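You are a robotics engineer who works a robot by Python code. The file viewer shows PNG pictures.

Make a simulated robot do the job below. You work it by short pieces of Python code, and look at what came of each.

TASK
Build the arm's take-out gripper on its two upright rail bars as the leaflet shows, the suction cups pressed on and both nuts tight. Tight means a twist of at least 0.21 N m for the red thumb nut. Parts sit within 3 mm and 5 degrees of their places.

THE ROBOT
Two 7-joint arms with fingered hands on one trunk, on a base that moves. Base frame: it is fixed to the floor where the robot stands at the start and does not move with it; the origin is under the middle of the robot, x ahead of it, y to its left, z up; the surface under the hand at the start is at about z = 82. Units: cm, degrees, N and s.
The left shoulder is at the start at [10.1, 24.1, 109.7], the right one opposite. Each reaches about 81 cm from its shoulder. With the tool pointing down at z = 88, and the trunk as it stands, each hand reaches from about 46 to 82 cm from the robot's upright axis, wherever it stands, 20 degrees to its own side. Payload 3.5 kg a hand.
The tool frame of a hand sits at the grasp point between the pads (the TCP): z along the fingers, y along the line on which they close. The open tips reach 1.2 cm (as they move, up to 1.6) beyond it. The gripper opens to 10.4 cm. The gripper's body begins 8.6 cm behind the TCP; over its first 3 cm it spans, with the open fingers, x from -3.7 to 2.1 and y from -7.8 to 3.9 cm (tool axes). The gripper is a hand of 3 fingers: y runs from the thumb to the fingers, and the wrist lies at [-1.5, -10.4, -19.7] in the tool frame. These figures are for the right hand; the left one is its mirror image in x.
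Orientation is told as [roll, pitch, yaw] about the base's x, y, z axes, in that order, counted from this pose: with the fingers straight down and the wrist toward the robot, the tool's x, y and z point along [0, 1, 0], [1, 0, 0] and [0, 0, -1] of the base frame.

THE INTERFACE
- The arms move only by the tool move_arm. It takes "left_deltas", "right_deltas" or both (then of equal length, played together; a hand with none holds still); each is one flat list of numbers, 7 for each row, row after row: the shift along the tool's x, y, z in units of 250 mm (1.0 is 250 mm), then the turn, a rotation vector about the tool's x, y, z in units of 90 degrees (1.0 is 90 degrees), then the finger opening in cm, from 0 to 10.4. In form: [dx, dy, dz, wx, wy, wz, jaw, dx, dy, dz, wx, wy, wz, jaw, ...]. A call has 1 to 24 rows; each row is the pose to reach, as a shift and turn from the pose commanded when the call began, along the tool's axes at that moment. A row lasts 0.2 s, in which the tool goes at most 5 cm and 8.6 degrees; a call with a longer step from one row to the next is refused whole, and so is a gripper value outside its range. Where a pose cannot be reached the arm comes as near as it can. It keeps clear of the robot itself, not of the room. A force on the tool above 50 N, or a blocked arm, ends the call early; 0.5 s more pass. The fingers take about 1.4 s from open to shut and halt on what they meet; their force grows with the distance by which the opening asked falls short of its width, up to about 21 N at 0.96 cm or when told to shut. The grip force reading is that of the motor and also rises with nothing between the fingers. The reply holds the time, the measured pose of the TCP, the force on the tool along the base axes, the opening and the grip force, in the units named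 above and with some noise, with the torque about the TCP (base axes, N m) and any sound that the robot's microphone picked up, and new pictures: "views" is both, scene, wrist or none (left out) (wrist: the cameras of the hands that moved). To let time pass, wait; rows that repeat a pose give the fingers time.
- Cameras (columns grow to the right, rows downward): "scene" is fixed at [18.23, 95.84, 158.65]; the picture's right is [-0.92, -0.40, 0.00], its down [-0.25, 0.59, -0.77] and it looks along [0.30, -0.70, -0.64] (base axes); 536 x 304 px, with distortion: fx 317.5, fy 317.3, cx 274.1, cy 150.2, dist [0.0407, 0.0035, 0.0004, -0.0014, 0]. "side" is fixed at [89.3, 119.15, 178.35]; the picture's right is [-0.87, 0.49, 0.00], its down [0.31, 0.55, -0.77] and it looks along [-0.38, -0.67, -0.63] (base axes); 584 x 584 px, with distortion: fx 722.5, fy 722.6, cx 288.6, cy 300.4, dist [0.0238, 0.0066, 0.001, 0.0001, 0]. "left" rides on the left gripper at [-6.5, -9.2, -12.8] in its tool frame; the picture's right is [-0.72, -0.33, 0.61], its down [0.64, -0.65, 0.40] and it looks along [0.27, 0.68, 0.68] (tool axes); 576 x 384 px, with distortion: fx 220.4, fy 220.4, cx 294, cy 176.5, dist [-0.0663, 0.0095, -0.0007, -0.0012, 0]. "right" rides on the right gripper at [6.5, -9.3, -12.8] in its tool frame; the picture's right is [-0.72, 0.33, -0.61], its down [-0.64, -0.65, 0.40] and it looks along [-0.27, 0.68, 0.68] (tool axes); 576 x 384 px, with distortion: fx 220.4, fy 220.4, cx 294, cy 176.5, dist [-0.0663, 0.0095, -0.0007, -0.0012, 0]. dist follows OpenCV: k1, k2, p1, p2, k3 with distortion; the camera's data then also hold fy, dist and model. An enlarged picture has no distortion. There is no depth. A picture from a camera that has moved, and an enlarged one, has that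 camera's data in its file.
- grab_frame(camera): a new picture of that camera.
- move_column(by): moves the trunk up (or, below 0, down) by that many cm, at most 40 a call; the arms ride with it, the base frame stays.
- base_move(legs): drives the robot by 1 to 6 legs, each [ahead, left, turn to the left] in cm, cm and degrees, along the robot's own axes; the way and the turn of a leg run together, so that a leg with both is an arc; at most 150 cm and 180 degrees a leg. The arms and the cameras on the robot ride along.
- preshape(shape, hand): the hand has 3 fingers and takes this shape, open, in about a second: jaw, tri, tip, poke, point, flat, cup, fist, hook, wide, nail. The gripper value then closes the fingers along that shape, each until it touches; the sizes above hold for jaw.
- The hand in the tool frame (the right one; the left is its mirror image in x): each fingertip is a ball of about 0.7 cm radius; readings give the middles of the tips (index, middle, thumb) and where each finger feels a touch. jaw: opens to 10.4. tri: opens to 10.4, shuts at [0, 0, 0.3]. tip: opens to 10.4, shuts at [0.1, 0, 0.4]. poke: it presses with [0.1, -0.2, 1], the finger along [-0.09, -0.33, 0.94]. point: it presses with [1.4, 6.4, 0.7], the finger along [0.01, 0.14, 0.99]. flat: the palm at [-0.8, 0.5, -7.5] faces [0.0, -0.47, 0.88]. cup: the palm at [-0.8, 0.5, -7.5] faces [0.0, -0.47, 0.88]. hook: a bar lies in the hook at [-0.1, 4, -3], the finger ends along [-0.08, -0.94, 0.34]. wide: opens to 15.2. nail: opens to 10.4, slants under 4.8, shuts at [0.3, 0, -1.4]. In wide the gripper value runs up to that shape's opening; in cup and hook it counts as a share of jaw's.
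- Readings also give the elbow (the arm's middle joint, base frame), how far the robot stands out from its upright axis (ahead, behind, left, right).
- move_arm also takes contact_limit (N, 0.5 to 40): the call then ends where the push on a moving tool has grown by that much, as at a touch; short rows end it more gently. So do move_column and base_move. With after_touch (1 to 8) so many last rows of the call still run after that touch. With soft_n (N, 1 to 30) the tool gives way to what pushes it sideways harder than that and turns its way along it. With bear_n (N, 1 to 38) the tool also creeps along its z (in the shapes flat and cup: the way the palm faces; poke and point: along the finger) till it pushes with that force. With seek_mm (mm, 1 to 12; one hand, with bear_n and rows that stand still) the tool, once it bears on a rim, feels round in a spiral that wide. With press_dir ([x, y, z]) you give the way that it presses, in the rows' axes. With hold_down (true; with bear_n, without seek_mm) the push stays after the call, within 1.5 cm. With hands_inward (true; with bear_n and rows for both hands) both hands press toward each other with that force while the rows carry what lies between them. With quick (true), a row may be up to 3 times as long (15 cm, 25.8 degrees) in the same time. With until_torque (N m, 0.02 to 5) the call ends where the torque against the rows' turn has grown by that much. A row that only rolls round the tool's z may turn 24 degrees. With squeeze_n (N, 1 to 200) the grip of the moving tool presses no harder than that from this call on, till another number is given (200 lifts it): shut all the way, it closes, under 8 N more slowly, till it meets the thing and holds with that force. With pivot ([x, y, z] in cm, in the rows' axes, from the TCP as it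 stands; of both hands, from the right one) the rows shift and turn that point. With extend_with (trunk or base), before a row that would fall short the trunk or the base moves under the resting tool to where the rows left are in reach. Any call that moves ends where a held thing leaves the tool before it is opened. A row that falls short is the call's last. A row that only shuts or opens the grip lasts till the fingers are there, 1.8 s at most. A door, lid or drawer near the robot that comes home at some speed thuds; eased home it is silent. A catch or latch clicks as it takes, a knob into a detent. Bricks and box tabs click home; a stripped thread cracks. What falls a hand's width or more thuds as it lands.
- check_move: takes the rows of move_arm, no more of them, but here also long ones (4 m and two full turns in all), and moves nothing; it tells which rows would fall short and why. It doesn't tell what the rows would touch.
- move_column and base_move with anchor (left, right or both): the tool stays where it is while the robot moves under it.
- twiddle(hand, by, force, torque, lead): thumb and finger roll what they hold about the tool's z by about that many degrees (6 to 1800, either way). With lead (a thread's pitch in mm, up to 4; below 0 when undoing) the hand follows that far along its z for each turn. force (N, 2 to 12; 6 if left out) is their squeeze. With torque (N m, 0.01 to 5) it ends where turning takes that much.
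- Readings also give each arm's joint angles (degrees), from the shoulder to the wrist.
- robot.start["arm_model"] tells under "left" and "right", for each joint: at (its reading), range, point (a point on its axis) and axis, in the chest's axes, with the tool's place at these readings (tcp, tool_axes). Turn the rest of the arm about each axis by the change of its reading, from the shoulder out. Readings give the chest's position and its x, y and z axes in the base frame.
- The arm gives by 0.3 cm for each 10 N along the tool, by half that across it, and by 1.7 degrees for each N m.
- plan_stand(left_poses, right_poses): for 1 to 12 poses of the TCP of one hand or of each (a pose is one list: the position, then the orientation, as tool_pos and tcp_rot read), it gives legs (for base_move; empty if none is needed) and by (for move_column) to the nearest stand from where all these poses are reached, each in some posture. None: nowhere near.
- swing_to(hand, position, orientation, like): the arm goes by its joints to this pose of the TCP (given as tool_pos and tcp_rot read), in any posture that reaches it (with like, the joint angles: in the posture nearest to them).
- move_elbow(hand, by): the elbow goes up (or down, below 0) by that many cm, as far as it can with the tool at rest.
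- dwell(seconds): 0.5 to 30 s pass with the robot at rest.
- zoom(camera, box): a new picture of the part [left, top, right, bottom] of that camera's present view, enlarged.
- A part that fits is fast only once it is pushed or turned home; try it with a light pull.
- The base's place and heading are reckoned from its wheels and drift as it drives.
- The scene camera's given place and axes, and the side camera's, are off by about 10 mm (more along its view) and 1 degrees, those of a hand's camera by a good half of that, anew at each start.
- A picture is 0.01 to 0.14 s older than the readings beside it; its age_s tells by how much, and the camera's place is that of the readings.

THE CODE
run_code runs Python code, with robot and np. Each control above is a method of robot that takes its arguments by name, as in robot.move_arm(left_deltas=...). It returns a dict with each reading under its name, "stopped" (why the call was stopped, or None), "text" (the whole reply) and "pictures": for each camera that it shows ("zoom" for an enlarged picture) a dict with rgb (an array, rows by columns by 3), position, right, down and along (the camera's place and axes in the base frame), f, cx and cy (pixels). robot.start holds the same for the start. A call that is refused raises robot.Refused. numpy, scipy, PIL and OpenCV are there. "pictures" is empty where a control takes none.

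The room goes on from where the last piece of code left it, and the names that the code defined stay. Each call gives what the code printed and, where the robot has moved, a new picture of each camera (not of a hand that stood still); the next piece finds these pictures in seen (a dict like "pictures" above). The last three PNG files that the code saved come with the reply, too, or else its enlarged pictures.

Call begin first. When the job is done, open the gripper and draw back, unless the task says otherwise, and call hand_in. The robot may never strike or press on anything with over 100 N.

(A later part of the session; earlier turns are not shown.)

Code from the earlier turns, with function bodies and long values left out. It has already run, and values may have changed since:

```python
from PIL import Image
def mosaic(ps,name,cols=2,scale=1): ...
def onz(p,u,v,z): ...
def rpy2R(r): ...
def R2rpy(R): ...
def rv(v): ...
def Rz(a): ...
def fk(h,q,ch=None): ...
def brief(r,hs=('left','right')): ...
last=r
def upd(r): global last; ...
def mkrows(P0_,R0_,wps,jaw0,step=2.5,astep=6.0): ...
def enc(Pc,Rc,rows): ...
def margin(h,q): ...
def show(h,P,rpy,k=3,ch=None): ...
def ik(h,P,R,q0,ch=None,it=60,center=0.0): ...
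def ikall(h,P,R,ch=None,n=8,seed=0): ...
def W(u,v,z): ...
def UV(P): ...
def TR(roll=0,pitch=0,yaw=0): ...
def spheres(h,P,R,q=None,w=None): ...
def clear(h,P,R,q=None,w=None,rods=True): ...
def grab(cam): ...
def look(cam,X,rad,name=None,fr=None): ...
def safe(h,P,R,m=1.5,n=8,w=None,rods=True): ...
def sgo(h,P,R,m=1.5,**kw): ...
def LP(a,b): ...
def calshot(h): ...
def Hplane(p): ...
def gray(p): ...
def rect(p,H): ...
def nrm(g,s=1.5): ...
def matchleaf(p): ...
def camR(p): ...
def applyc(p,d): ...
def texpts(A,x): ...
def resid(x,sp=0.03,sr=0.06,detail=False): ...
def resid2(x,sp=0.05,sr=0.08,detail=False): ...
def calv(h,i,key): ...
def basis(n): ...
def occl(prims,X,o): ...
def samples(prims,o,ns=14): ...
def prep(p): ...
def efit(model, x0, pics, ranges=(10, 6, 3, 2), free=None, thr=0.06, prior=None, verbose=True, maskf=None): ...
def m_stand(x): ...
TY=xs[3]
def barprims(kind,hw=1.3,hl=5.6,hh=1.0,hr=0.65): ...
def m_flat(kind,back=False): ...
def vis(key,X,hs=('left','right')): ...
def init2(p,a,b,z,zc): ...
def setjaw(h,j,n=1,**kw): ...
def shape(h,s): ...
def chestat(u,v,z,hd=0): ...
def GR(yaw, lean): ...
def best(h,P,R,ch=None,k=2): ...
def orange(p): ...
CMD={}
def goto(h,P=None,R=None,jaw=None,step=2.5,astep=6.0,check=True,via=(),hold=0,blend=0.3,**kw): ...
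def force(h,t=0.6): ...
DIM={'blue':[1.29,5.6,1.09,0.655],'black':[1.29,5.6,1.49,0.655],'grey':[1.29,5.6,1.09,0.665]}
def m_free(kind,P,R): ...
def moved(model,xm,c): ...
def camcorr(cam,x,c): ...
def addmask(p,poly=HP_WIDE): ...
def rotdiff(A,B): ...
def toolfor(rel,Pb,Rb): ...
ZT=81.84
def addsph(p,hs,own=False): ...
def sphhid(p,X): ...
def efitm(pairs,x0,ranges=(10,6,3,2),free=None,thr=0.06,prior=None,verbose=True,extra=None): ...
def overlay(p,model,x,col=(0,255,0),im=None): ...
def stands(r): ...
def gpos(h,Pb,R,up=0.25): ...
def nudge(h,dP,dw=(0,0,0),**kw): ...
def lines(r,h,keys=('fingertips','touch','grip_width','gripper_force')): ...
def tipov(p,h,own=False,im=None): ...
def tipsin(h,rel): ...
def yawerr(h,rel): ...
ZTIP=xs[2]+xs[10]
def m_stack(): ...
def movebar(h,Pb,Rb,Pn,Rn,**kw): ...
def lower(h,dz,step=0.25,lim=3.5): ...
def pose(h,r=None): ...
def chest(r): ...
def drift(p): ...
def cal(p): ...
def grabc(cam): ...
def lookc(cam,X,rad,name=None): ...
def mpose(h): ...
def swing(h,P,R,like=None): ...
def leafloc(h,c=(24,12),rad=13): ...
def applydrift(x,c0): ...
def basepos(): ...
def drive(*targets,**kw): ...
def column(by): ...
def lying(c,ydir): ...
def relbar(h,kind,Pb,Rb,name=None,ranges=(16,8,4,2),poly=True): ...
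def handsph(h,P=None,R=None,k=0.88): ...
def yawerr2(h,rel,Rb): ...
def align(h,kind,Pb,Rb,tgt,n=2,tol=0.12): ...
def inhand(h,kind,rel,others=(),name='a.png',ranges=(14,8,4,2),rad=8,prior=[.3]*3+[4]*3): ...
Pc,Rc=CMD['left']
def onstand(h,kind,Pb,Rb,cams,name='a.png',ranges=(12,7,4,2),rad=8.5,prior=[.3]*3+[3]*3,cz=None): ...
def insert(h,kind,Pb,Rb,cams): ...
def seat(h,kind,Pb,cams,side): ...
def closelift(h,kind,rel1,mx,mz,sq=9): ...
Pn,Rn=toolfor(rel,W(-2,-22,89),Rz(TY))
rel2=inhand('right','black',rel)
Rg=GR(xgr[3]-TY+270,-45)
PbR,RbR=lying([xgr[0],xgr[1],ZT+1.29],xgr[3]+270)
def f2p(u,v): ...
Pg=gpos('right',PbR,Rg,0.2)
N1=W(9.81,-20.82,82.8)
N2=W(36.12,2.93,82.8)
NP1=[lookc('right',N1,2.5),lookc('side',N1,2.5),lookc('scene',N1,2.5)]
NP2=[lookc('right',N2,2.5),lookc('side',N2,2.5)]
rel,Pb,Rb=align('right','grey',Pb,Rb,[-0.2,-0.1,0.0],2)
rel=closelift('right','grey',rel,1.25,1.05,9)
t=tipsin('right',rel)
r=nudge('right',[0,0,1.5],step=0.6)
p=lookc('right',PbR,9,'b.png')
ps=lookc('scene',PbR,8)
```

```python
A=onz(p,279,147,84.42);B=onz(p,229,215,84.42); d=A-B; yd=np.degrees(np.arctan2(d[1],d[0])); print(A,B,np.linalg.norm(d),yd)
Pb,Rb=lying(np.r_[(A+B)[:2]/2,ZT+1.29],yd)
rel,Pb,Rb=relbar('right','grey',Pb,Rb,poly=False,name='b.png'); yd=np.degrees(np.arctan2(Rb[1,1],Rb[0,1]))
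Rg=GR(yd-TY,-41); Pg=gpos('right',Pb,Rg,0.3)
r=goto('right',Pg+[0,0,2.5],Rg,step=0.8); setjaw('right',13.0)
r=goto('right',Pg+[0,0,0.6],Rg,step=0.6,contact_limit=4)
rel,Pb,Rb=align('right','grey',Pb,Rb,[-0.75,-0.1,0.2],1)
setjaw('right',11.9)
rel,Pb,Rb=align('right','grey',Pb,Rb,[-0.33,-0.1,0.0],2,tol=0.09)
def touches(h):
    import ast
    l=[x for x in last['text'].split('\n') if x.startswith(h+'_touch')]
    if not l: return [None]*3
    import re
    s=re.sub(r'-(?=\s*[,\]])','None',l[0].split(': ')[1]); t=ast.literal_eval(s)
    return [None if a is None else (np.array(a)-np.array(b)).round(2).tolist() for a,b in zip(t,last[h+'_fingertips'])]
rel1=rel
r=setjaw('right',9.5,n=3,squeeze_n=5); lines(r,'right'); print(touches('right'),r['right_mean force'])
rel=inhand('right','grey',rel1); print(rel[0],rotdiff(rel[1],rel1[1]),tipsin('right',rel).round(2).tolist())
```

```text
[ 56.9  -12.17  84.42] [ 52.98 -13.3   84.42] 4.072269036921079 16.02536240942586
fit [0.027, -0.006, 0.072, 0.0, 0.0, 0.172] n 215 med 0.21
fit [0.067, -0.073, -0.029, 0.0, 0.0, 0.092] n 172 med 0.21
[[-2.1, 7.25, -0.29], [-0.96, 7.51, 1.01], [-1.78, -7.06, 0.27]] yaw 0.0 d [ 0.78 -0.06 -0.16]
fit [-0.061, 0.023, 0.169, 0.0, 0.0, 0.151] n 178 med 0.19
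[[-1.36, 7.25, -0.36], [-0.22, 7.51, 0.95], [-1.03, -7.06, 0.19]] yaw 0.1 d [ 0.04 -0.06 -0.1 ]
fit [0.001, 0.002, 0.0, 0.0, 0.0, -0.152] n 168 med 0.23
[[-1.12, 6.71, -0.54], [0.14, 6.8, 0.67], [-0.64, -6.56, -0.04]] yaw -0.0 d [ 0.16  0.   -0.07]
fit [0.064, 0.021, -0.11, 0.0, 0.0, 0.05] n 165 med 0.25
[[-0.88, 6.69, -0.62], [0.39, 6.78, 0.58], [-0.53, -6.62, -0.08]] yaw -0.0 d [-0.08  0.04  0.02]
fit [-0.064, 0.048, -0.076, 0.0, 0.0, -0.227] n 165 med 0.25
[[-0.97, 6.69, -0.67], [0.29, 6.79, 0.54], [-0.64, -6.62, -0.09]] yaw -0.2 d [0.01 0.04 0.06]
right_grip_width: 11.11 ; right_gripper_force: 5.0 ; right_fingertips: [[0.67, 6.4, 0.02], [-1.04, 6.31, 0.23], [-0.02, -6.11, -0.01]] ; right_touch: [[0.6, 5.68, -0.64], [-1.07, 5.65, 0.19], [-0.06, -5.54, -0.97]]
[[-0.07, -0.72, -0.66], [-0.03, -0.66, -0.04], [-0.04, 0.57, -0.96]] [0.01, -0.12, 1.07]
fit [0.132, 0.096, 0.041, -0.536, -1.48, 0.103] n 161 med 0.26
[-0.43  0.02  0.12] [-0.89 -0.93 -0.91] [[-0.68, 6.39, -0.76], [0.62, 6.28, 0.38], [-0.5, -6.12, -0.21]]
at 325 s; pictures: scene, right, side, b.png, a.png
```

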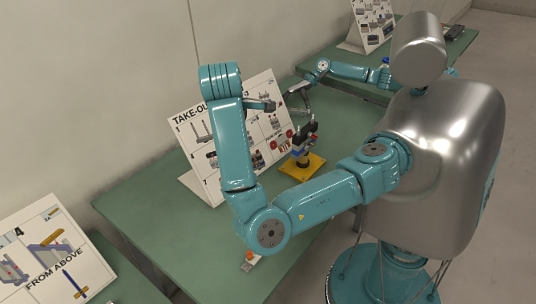

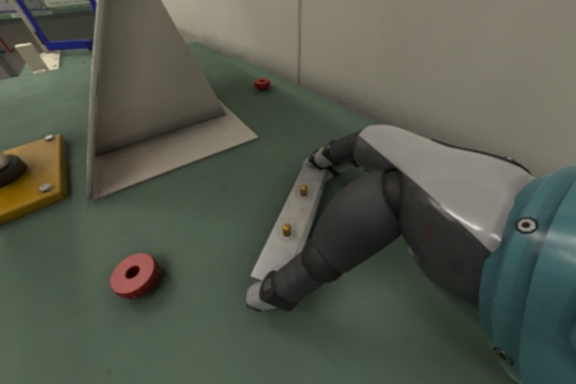

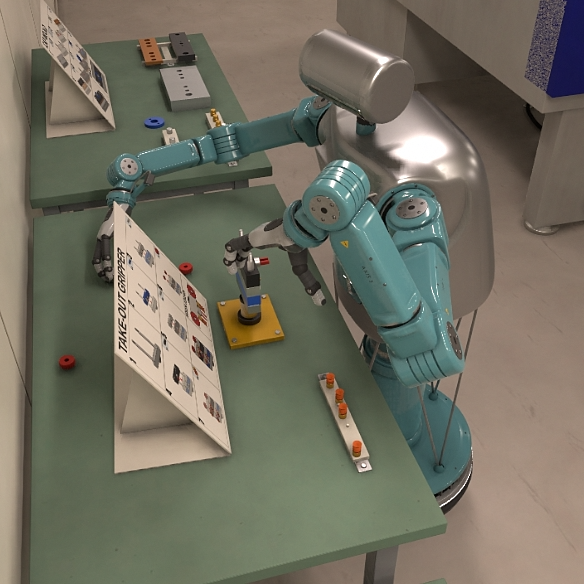

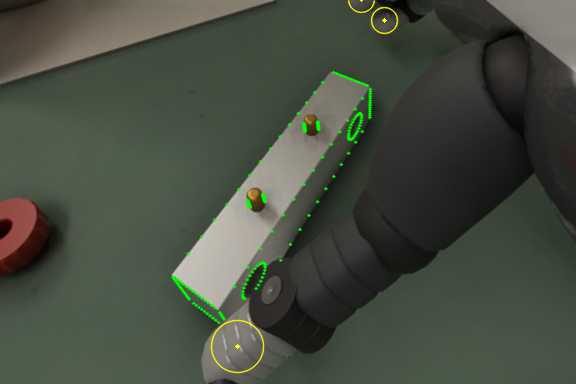

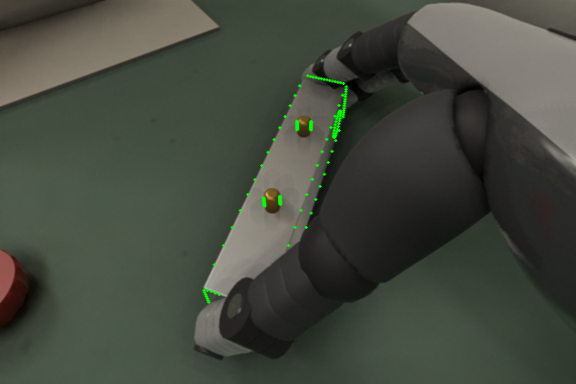

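```python
rel1=rel
r=setjaw('right',9.5,n=2,squeeze_n=9); print(touches('right'))
r=nudge('right',[0,0,0.9],step=0.3); print(force('right',2),touches('right')); lines(last,'right')
rel=inhand('right','grey',rel1); print(rel[0],rotdiff(rel[1],rel1[1]),tipsin('right',rel).round(2).tolist())
print(force('right',3),touches('right')); lines(last,'right')
rel=inhand('right','grey',rel); print(rel[0],rotdiff(rel[1],rel1[1]),tipsin('right',rel).round(2).tolist())
```

```text
[[-0.06, -0.64, -0.62], [-0.04, -0.54, 0.02], [0.04, 0.67, -1.08]]
[-0.15 -0.11 -1.57] [[0.01, -0.63, -0.57], [0.1, -0.62, 0.1], [-0.04, 0.64, -1.04]]
right_grip_width: 11.02 ; right_gripper_force: 8.9 ; right_fingertips: [[0.61, 6.29, 0.12], [-1.15, 6.28, 0.12], [-0.08, -6.09, 0.01]] ; right_touch: [[0.62, 5.66, -0.45], [-1.05, 5.66, 0.22], [-0.12, -5.45, -1.03]]
fit [0.127, 0.03, -0.226, -1.231, -1.761, 0.238] n 156 med 0.23
[-0.58  0.15  0.29] [-0.86 -1.67 -1.06] [[-0.67, 6.18, -0.74], [0.54, 6.11, 0.54], [-0.83, -6.21, -0.19]]
[ 0.01  0.1  -1.43] [[0.0, -0.49, -0.44], [0.08, -0.55, 0.06], [-0.06, 0.64, -1.02]]
right_grip_width: 10.89 ; right_gripper_force: 8.7 ; right_fingertips: [[0.6, 6.09, 0.09], [-1.14, 6.11, 0.29], [-0.05, -6.26, -0.03]] ; right_touch: [[0.6, 5.6, -0.35], [-1.06, 5.56, 0.35], [-0.11, -5.62, -1.05]]
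fit [-0.02, 0.035, -0.136, 0.067, -0.693, -0.191] n 154 med 0.24
[-0.64  0.14  0.42] [-1.51 -1.81 -1.36] [[-0.76, 6.0, -0.69], [0.58, 5.95, 0.44], [-1.09, -6.35, -0.11]]
at 332 s; pictures: scene, right, side, a.png
```

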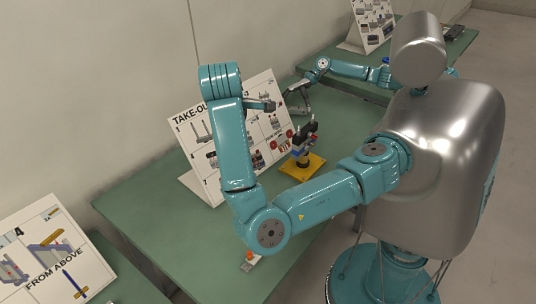

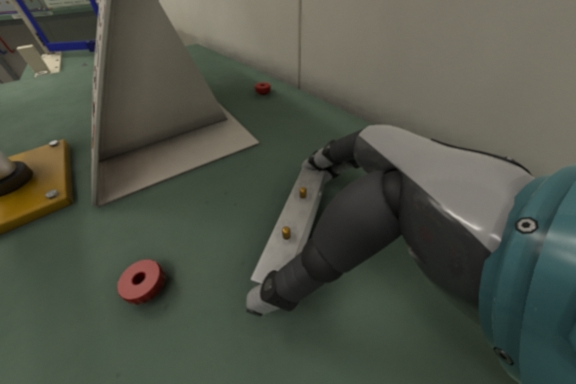

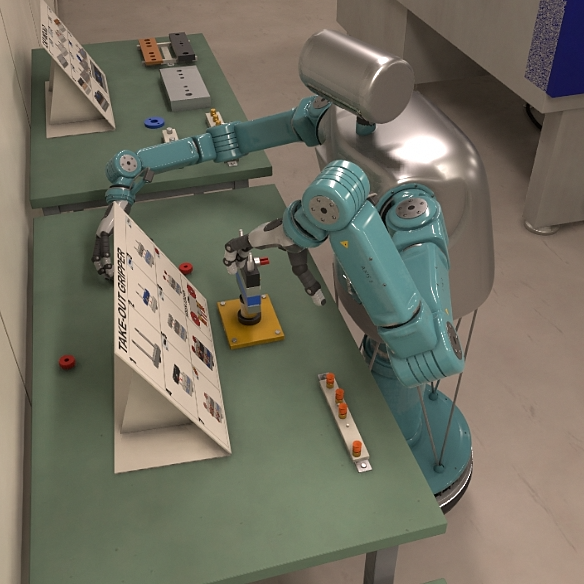

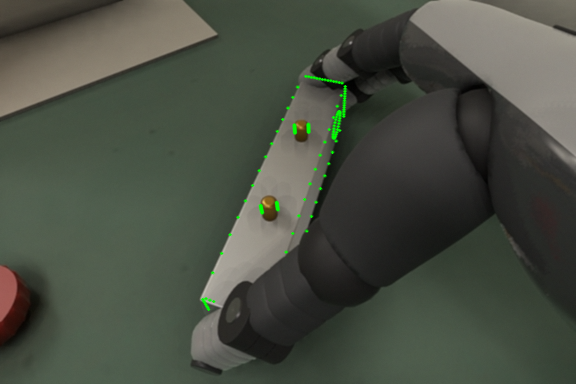

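```python
r=nudge('right',Rz(TY)@[0,-3,2.5],step=1.5)
r=drive((-52,-10)); print(touches('right'))
r=upd(robot.move_column(by=7,anchor='right')); CMD['left']=pose('left'); CMD['right']=pose('right'); print(r['stopped'],touches('right'))
relN=(np.array([-0.5,0.05,0.35]),rel1[1])
Pn,Rn=toolfor(relN,W(0,-25,88),Rz(TY))
print(best('right',Pn,Rn)); assert safe('right',Pn,Rn,n=12,m=1.0)
r=goto('right',Pn,Rn,step=1.5,astep=6); brief(r,['right']); lines(r,'right'); print(UV(pose('right')[0]),UV(r['right_elbow']))
rel=inhand('right','grey',relN,('side',)); print(rel[0],rotdiff(rel[1],relN[1]),tipsin('right',rel).round(2).tolist())
```

```text
base [-51.77 -10.25   0.  ] -0.16696646191000397 None
[[-0.05, -0.55, -0.48], [-0.01, -0.61, -0.02], [-0.02, 0.67, -1.0]]
None [[-0.19, -0.5, -0.49], [0.0, -0.46, 0.0], [-0.07, 0.64, -0.91]]
m19 [68, 60, -82, 125, 32, -32, -20] ez106 | m19 [45, 55, -53, 125, 42, -41, -41] ez100
right pos [33.48, -7.29, 87.8] rot [-48.5, 0.2, 74.3] F [-0.6, 0.3, -1.1] M [-0.02, 0.01, 0.03] w 11.0 gf 8.4 q [52.0, 57.4, -62.9, 124.3, 38.7, -36.6, -34.3]
right_grip_width: 11.0 ; right_gripper_force: 8.4 ; right_fingertips: [[0.66, 6.17, 0.14], [-1.13, 6.19, 0.24], [0.04, -6.32, -0.02]] ; right_touch: [[0.64, 5.6, -0.42], [-1.06, 5.64, 0.22], [0.06, -5.65, -1.01]]
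[ -0.68 -25.02  87.8 ] [-30.77 -58.16 102.96]
fit [-0.222, 0.163, -0.201, 0.698, 4.264, -1.806] n 317 med 0.33
[-0.18  0.15  0.29] [1.67 4.3  0.82] [[-0.69, 6.02, -0.54], [0.47, 6.04, 0.82], [-0.31, -6.47, -0.03]]
at 340 s; pictures: scene, right, left, side, a.png
```

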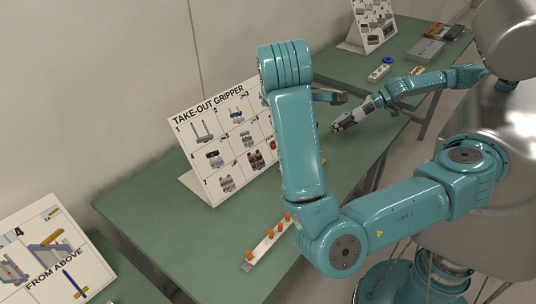

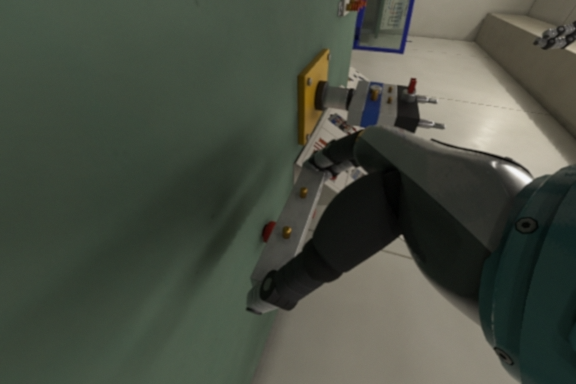

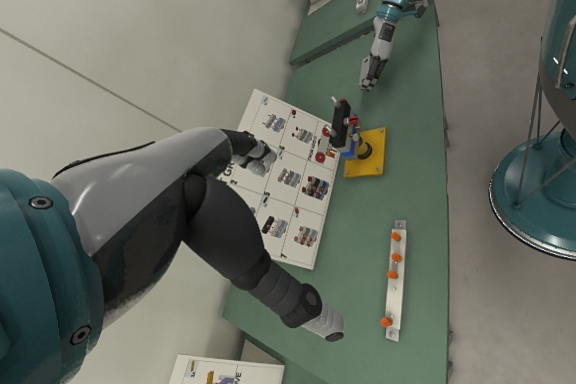

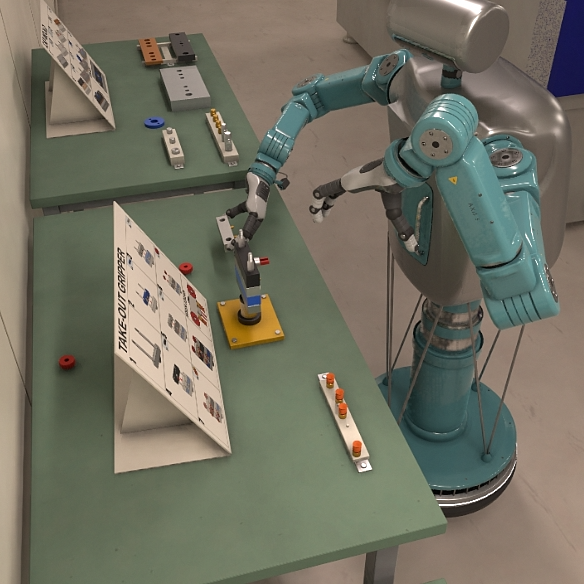

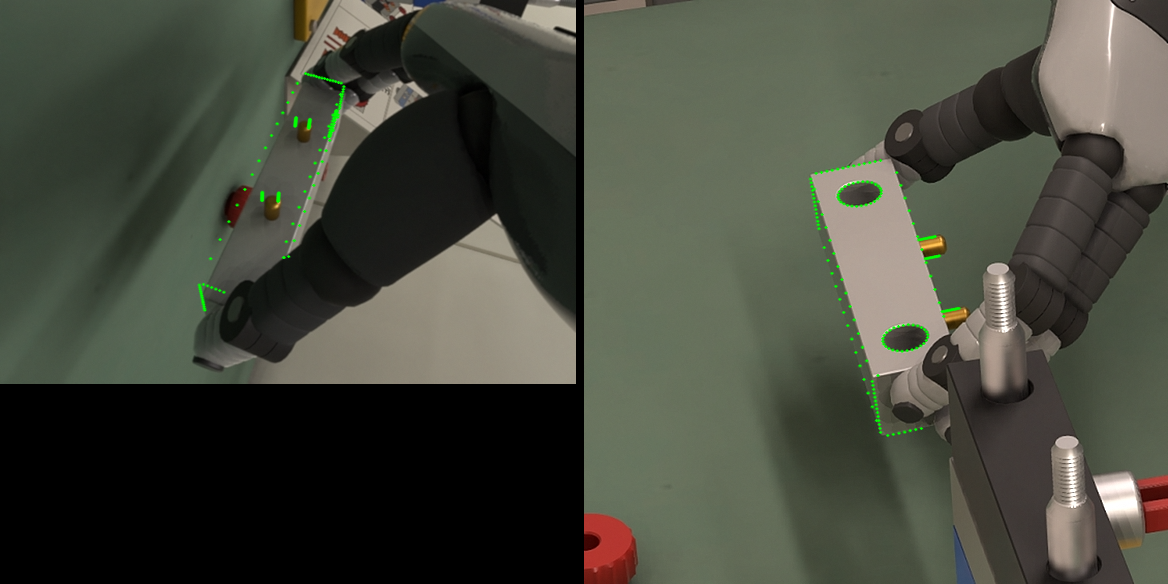

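```python
o=leafloc('left')
if o: applydrift(*o)
rel=inhand('right','grey',relN,('side',),name='b.png'); print(rel[0],rotdiff(rel[1],relN[1]),tipsin('right',rel).round(2).tolist())
Pt,Rt=toolfor(rel,W(0,0,ZTIP+1.09+1.2),Rz(TY))
r=goto('right',Pt,Rt,via=[(Pt+Rz(TY)@[0,-19,1.0],Rt),(Pt+[0,0,1.0],Rt)],step=2.5); brief(r,['right'])
P,R=mpose('right'); Pb,Rb=onstand('right','grey',P+R@rel[0],R@rel[1],['right','side','left'],ranges=(16,12,7,4,2)); lines(last,'right')
```

```text
left n 173 rms 0.056999999999999995 true-reported [-0.14 -0.01  0.01  0.01  0.04  0.  ]
fit [-0.099, 0.167, -0.21, 0.778, 4.493, -1.834] n 329 med 0.42
[-0.25  0.18  0.38] [1.68 4.54 0.85] [[-0.81, 5.98, -0.54], [0.35, 6.01, 0.82], [-0.42, -6.51, -0.03]]
right pos [40.05, 16.67, 104.3] rot [-53.0, -0.5, 75.8] F [-0.3, -0.2, -1.1] M [-0.03, -0.01, 0.01] w 11.05 gf 8.8 q [80.6, 9.9, -68.1, 113.0, 31.7, -72.7, -15.7]
fit [-0.054, -0.09, -0.19, 0.897, 4.282, -0.403, 0.26, -0.106, 0.185, -0.05, -0.12, -0.006, 0.045, -0.023, 0.057] n 1534 med 0.28
bar uvz [ -0.19  -0.06 104.08] rot (about u,v,z) [-0.13  4.28 -0.3 ]
right_grip_width: 11.05 ; right_gripper_force: 8.8 ; right_fingertips: [[0.66, 6.17, 0.14], [-1.13, 6.19, 0.24], [0.0, -6.21, 0.01]] ; right_touch: [[0.69, 5.69, -0.3], [-1.13, 5.62, 0.2], [0.01, -5.42, -0.82]]
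at 344 s; pictures: scene, right, side, b.png, a.png
```

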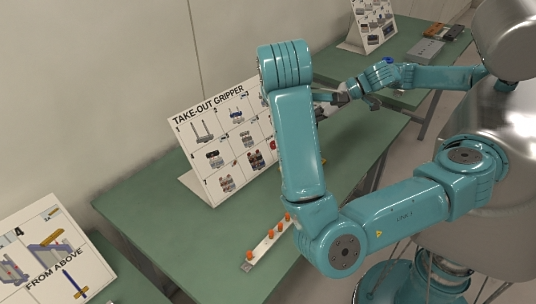

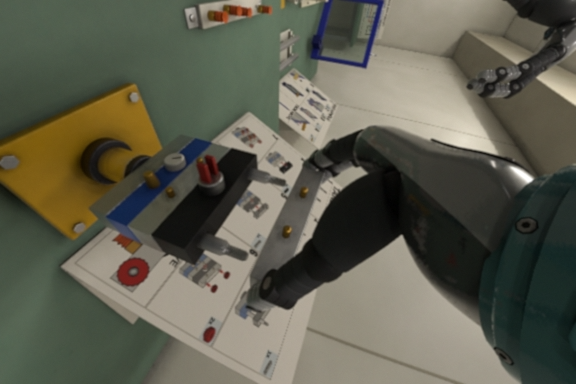

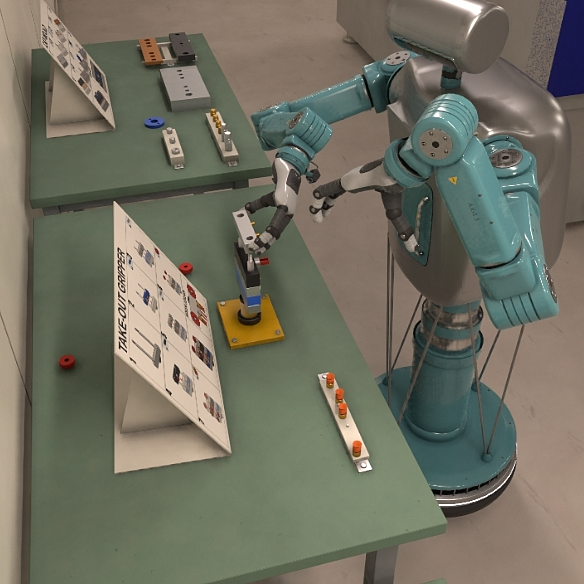

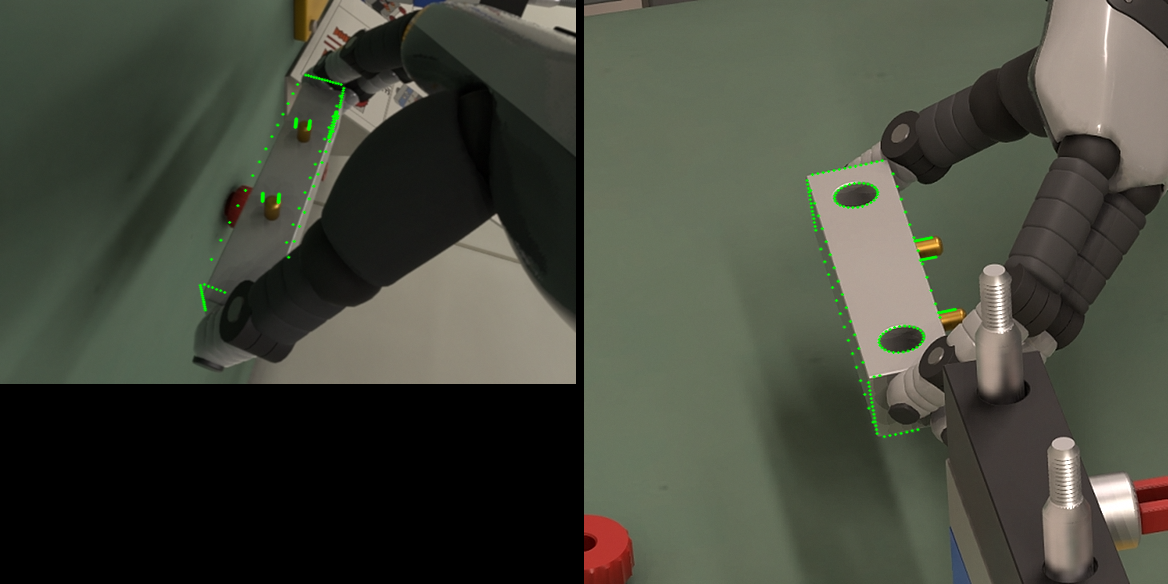

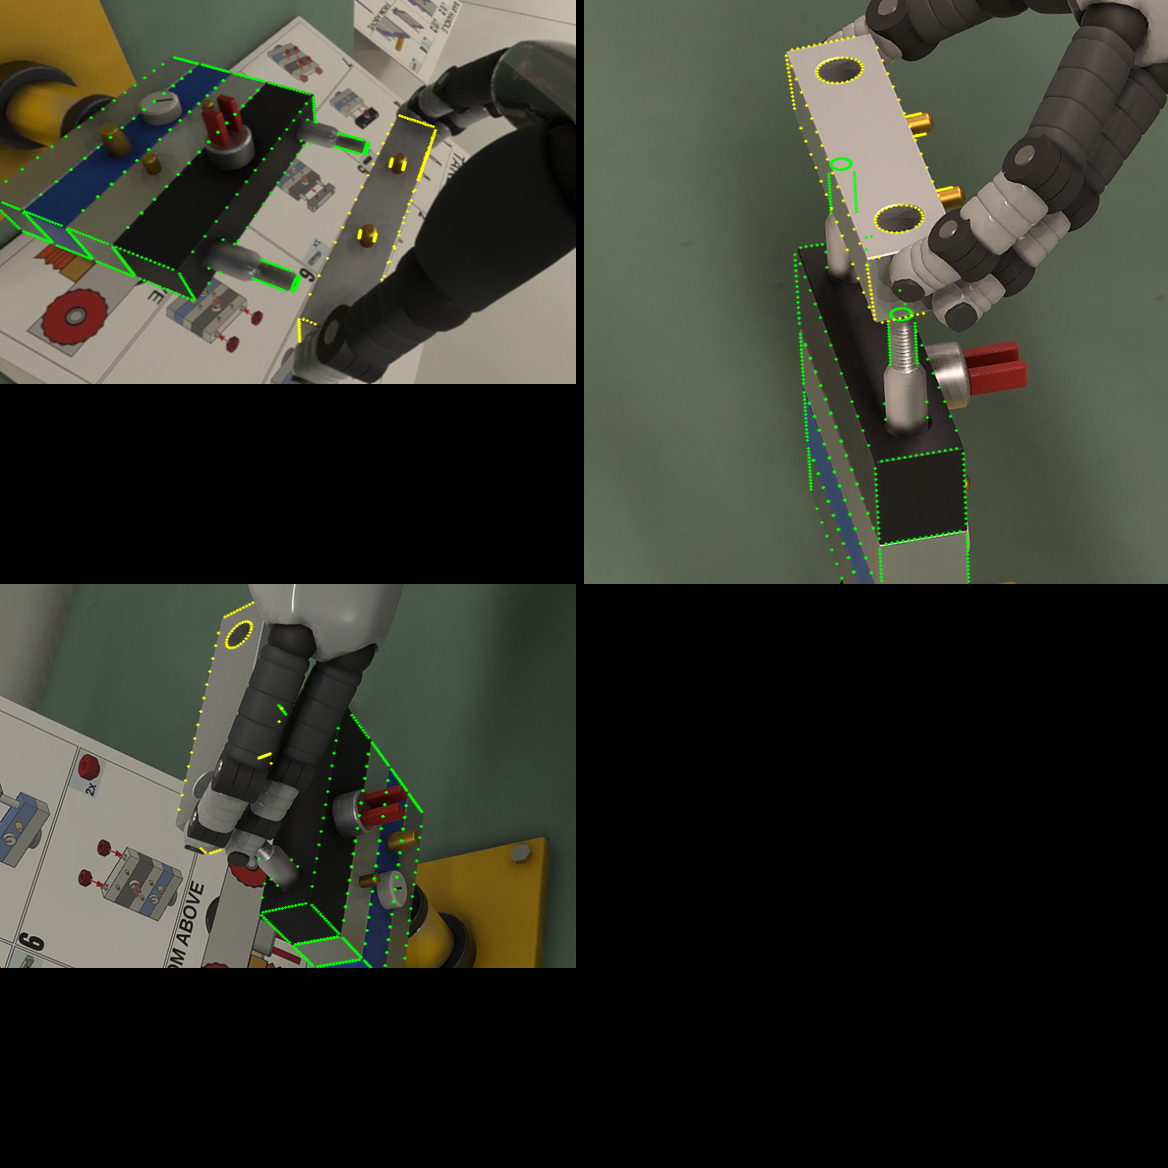

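```python
def insert(h,kind,Pb,Rb,cams,dzs=(1.5,1.2,1.6)):
    hh=DIM[kind][2]
    for i in range(3):
        Pn=W(0,0,ZTIP+hh+0.35)
        r=movebar(h,Pb,Rb,Pn,Rz(TY),step=0.4,astep=1.5)
        Pb,Rb=onstand(h,kind,Pn,Rz(TY),cams)
        if np.abs(UV(Pb)[:2]).max()<0.12 and np.abs(rotdiff(Rb,Rz(TY))).max()<1.3: break
    else: return Pb,Rb,False
    r=movebar(h,Pb,Rb,W(0,0,Pb[2]),Rz(TY),step=0.4,astep=1.5)
    z0=last[h+'_tool_pos'][2]
    for dz in dzs:
        r=lower(h,dz)
        if r['stopped']: break
    Pb,Rb=onstand(h,kind,W(0,0,Pb[2]+last[h+'_tool_pos'][2]-z0),Rz(TY),cams); lines(last,h)
    return Pb,Rb,not r['stopped']
Pb,Rb,ok=insert('right','grey',Pb,Rb,['right','side','left'],(1.5,1.4)); print(ok)
if ok: print(seat('right','grey',Pb,['right','side','left'],-1))
```

```text
fit [0.021, -0.013, 0.08, -0.145, 0.212, -0.004, 0.132, -0.229, 0.173, -0.153, -0.357, -0.182, 0.064, -0.063, 0.007] n 1540 med 0.28
bar uvz [  0.02  -0.01 103.5 ] rot (about u,v,z) [-0.2   0.17 -0.  ]
z 102.07 F uvz [ 0.09  0.12 -1.38] M [-0.01  0.03  0.01]
z 100.73 F uvz [-0.25 -1.42 -1.11] M [-0.02  0.05 -0.03]
fit [0.015, 0.042, 0.002, -0.22, 0.131, -0.083, 0.179, -0.293, 0.136, -0.169, -0.37, -0.209, 0.068, -0.099, -0.025] n 1575 med 0.28
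bar uvz [  0.     0.04 100.61] rot (about u,v,z) [-0.25  0.07 -0.08]
right_grip_width: 11.05 ; right_gripper_force: 9.1 ; right_fingertips: [[0.66, 6.17, 0.14], [-1.13, 6.19, 0.24], [0.0, -6.21, 0.01]] ; right_touch: [[0.6, 5.67, -0.26], [-1.09, 5.61, 0.24], [0.08, -5.51, -0.91]]
True
z 99.86 F uvz [-0.45  0.17 -1.83] M [-0.02 -0.01 -0.02]
STOPPED: stopped in row 9 (right hand): the force on the tool changed by as much as was asked; the commanded pose now lies on the row's line, as far along as the tool got
z 99.33 F uvz [0.5  0.12 0.9 ] M [-0.05 -0.02 -0.01]
fit [0.003, -0.01, 0.068, -0.435, 0.003, 0.083, 0.121, -0.136, 0.198, -0.168, -0.35, -0.212, 0.109, -0.229, -0.145] n 1631 med 0.27
bar uvz [ 0.01 -0.01 99.28] rot (about u,v,z) [-0.42 -0.11  0.08]
seat at 99.28140507244413
fit [0.016, 0.02, 0.025, -0.27, -0.222, 0.261, 0.198, -0.258, 0.198, -0.142, -0.305, -0.169, 0.088, -0.155, -0.073] n 2077 med 0.26
bar uvz [ 0.01  0.02 99.31] rot (about u,v,z) [-0.2  -0.28  0.26]
True
at 360 s; pictures: scene, right, side, a.png
```

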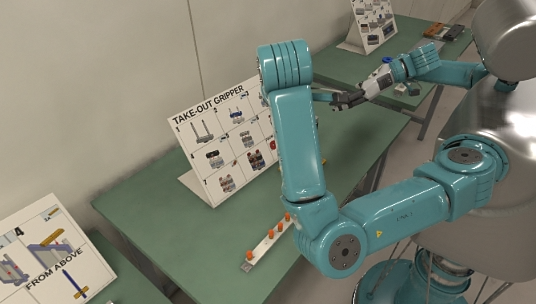

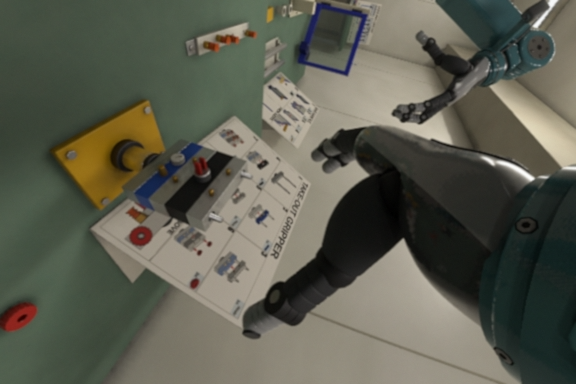

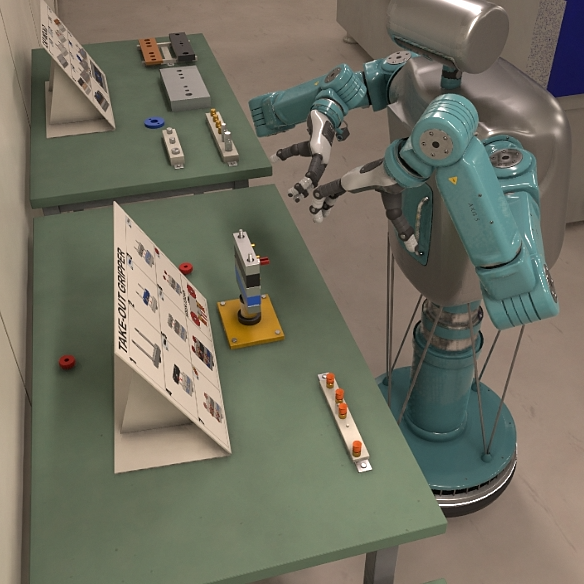

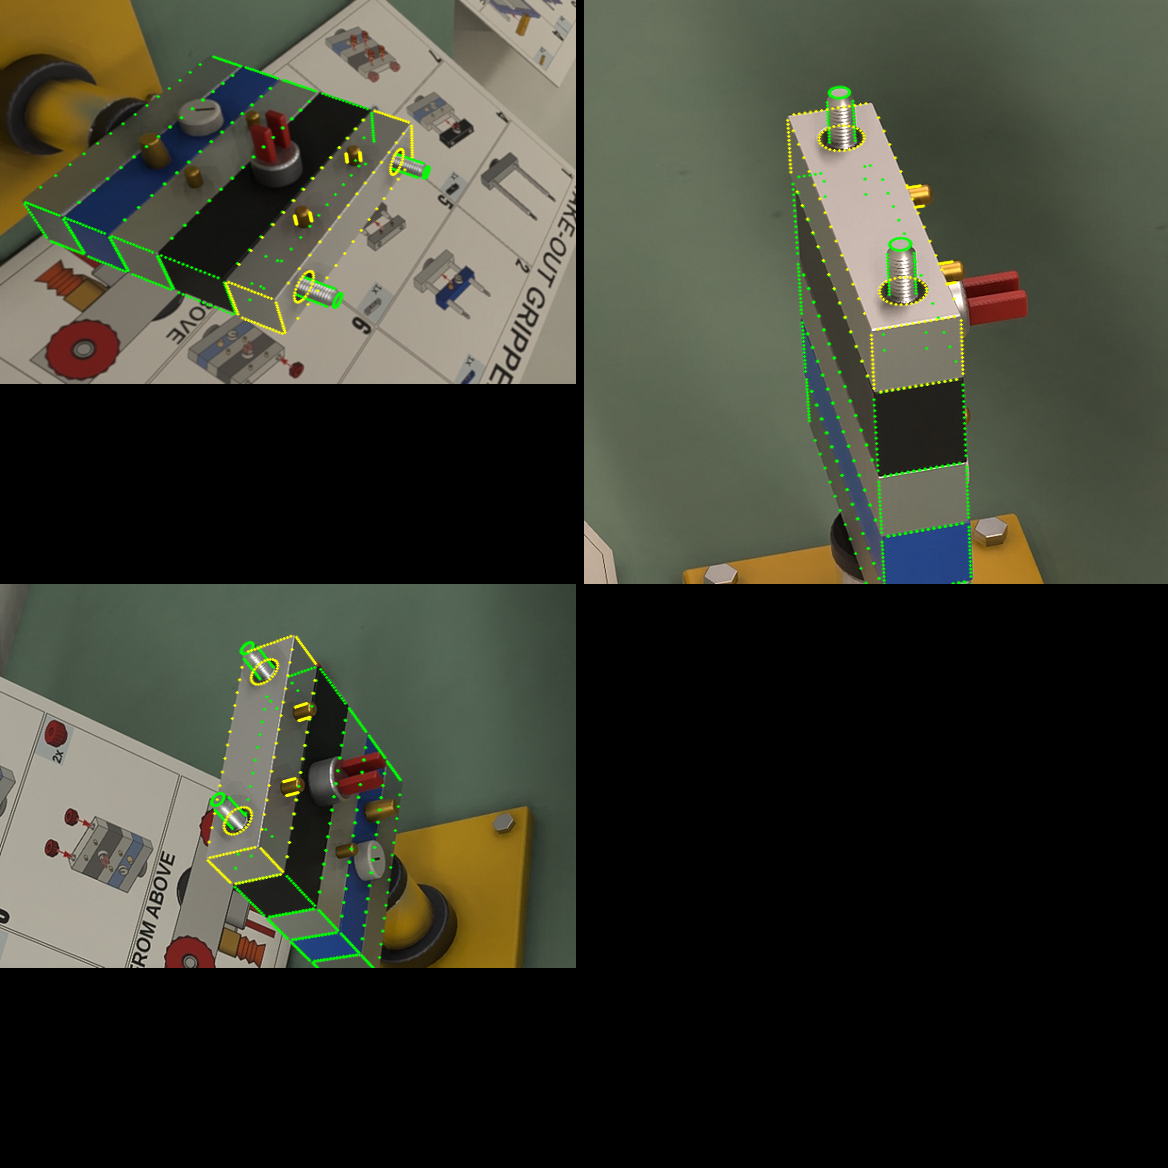

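```python
def nutprims(rt=1.4,ro=1.47,hw=1.1,rh=0.46):
    return [('circ',[0,0,0],[0,0,1],rt),('circ',[0,0,0],[0,0,1],rh),('cyl',[0,0,-0.08],[0,0,-hw],ro),('circ',[0,0,-hw],[0,0,1],ro)]
def m_nut(x): return nutprims(*x[3:7]),np.array(x[:3]),np.eye(3)
ps=[NP1[0],NP1[3],NP1[1]]
pairs=[(lambda x,k=k:(nutprims(*x[3:7]),np.array(x[:3])+(x[7+3*k:10+3*k] if k<2 else 0),np.eye(3)),p) for k,p in enumerate(ps)]
xn=efitm(pairs,np.r_[W(9.81,-20.82,83.38),1.4,1.47,1.1,0.46,np.zeros(6)],ranges=(20,10,5,3),prior=[1]*7+[0.1]*6)
print(UV(xn[:3]))
mosaic([overlay(p,m,xn) for m,p in pairs],'a.png')
mosaic([lookc('right',W(0,-4,101.3),1.5),lookc('left',W(0,4,101.3),1.5)],'b.png')
```

```text
fit [44.886, -6.127, 83.487, 1.415, 1.46, 1.057, 0.494, 0.076, 0.044, -0.016, -0.08, -0.015, -0.02] n 298 med 0.25
[  9.84 -20.9   83.49]
at 360 s; pictures: a.png, b.png
```

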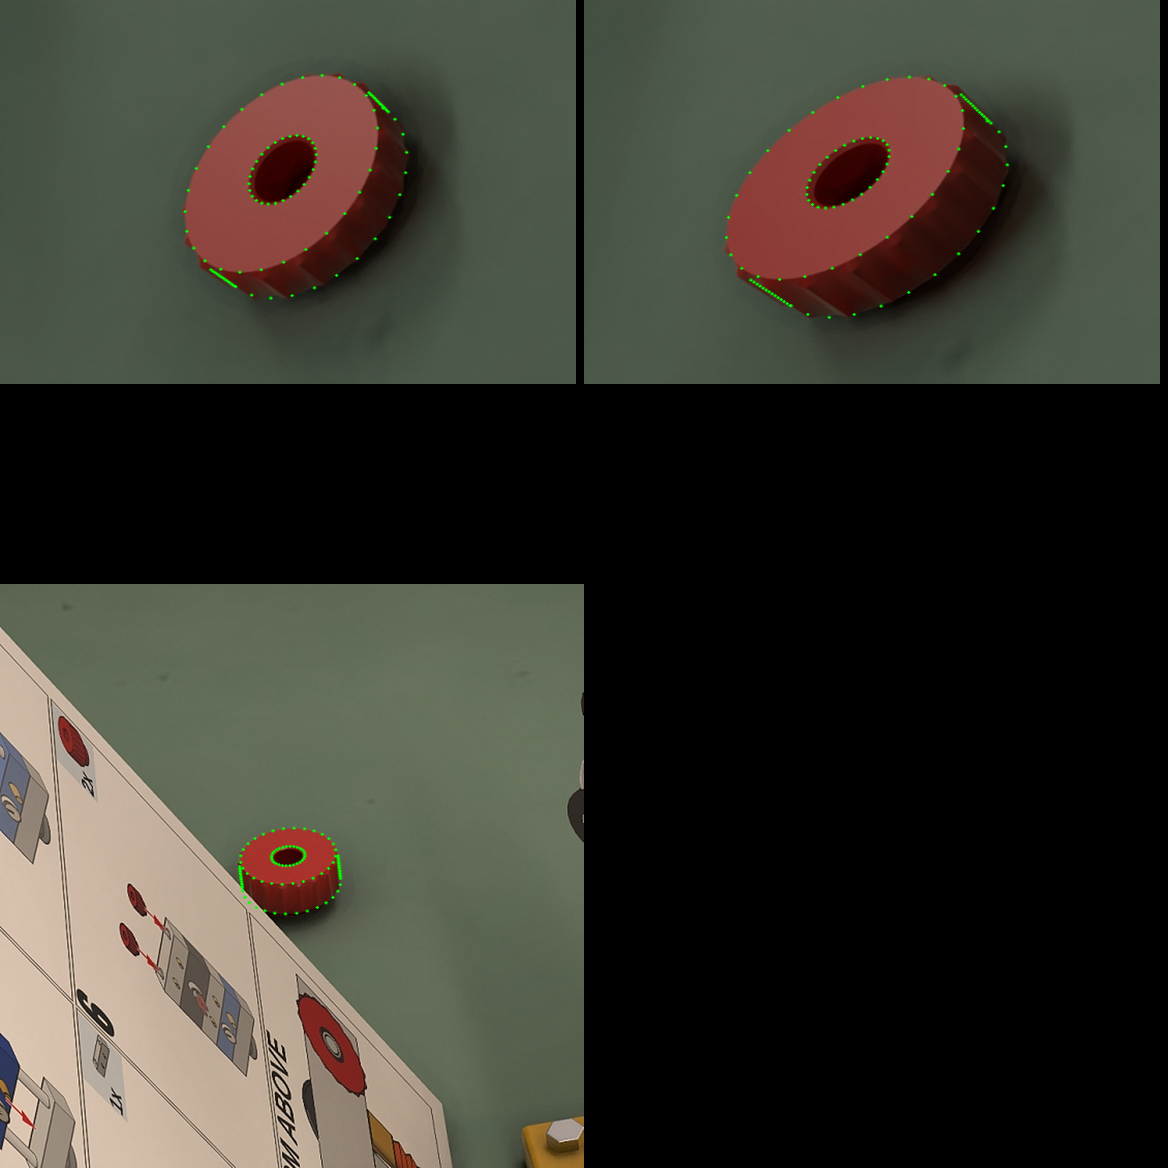

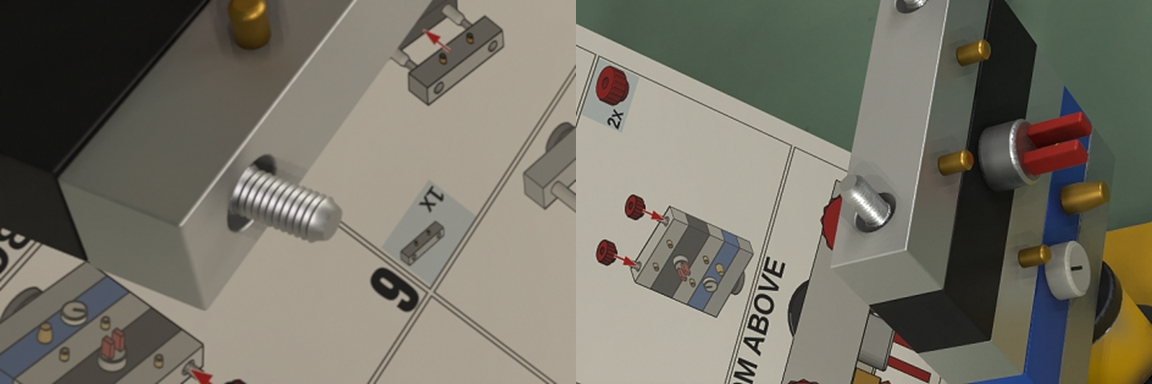

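```python
r=sgo('right',W(-4,-20,106),GR(40,0),step=4,astep=8)
shape('right','tri'); setjaw('right',5.0)
NUT=[1.415,1.46,1.06,0.494]
def relnut(h,Pn,Rn=np.eye(3),free=(0,1,2),name='a.png',ranges=(24,12,6,3),rad=3.2):
    p=lookc(h,Pn,rad); Pt,Rt=p['tool']; p['sph']=handsph(h,Pt,Rt)
    m=lambda x:(nutprims(*NUT),np.array(Pn)+x[:3],rv(x[3:6])@Rn)
    x=efitm([(m,p)],np.zeros(6),ranges=ranges,free=list(free),prior=[.5]*3+[4]*3); _,P,R=m(x)
    if name: Image.fromarray(tipov(p,h,True,overlay(p,m,x))).save(name)
    return (Rt.T@(P-Pt),Rt.T@R),P,R
Pn=xn[:3].copy(); Rg=GR(20,0)
r=sgo('right',Pn+[0,0,3],Rg,step=3); brief(r,['right'])
reln,Pn,_=relnut('right',Pn); print(reln[0],UV(Pn)); lines(last,'right')
```

```text
right pos [44.99, -6.06, 86.46] rot [-0.1, 0.2, 5.2] F [-0.4, 0.8, 0.5] M [-0.01, -0.02, -0.01] w 4.93 gf 0.1 q [64.2, 23.2, -52.8, 86.0, 38.5, -72.7, 26.6]
fit [-0.1, -0.262, 0.163, 0.0, 0.0, 0.0] n 78 med 0.41
[-0.21 -0.05  3.03] [  9.81 -21.18  83.65]
right_grip_width: 4.93 ; right_gripper_force: 0.1 ; right_fingertips: [[0.84, 3.19, 0.37], [-0.78, 3.24, 0.39], [-0.06, -3.33, 0.36]]
at 368 s; pictures: scene, right, side, a.png
```

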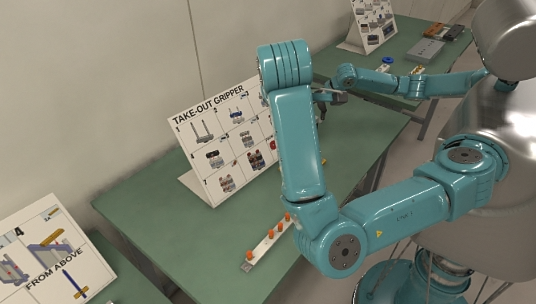

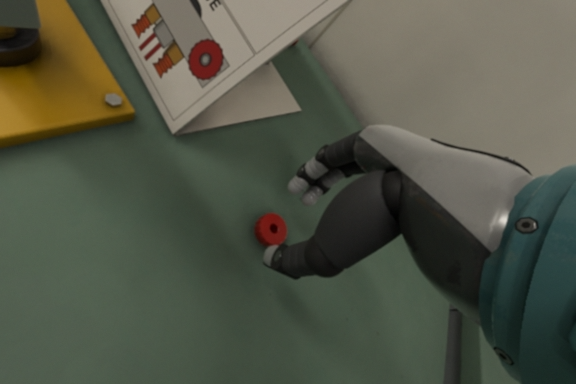

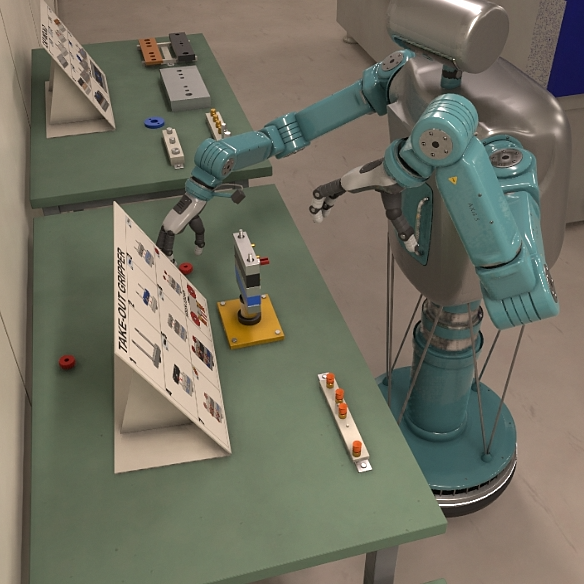

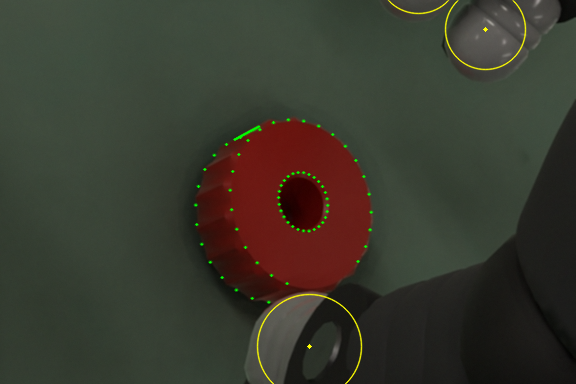

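```python
def nutalign(h,Pn,tgt,n=2):
    for i in range(n+1):
        reln,Pn,_=relnut(h,Pn); d=reln[0]-np.array(tgt); print('nut in tool',reln[0])
        if i==n or np.linalg.norm(d)<0.1: break
        r=nudge(h,CMD[h][1]@d,step=0.5,contact_limit=4)
        if r['stopped']: break
    return reln,Pn
reln,Pn=nutalign('right',Pn,[0,-0.08,-0.15],3)
r=setjaw('right',1.5,n=3,squeeze_n=8); lines(r,'right'); print(touches('right'),r['right_mean force'])
r=nudge('right',[0,0,3],step=0.7); lines(r,'right')
P,R=mpose('right'); reln,Pn,Rn=relnut('right',P+R@reln[0],free=(0,1,2,3,4)); print(reln[0],rotdiff(Rn,np.eye(3)))
```

```text
fit [-0.004, 0.001, 0.014, 0.0, 0.0, 0.0] n 75 med 0.42
nut in tool [-0.21 -0.06  3.01]
fit [0.013, 0.188, -0.134, 0.0, 0.0, 0.0] n 100 med 0.37
nut in tool [-0.09  0.01 -0.23]
fit [0.109, -0.052, 0.146, 0.0, 0.0, 0.0] n 100 med 0.41
nut in tool [ 0.06 -0.05 -0.12]
right_grip_width: 2.32 ; right_gripper_force: 8.5 ; right_fingertips: [[0.89, 1.82, 0.43], [-0.93, 1.76, 0.36], [0.03, -2.0, 0.29]] ; right_touch: [[0.61, 1.36, 0.41], [-0.5, 1.3, 0.45], [0.04, -1.57, 0.29]]
[[-0.28, -0.46, -0.02], [0.43, -0.46, 0.09], [0.01, 0.43, 0.0]] [0.1, -0.09, 0.06]
right_grip_width: 2.29 ; right_gripper_force: 8.0 ; right_fingertips: [[0.89, 1.82, 0.43], [-0.93, 1.76, 0.36], [0.03, -2.0, 0.29]] ; right_touch: [[0.68, 1.27, 0.42], [-0.65, 1.28, 0.35], [0.03, -1.53, 0.28]]
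fit [0.067, -0.031, -0.166, 0.782, 0.16, 0.0] n 70 med 0.4
[-0.01  0.08  0.1 ] [0.78 0.16 0.  ]
at 373 s; pictures: scene, right, side, a.png
```

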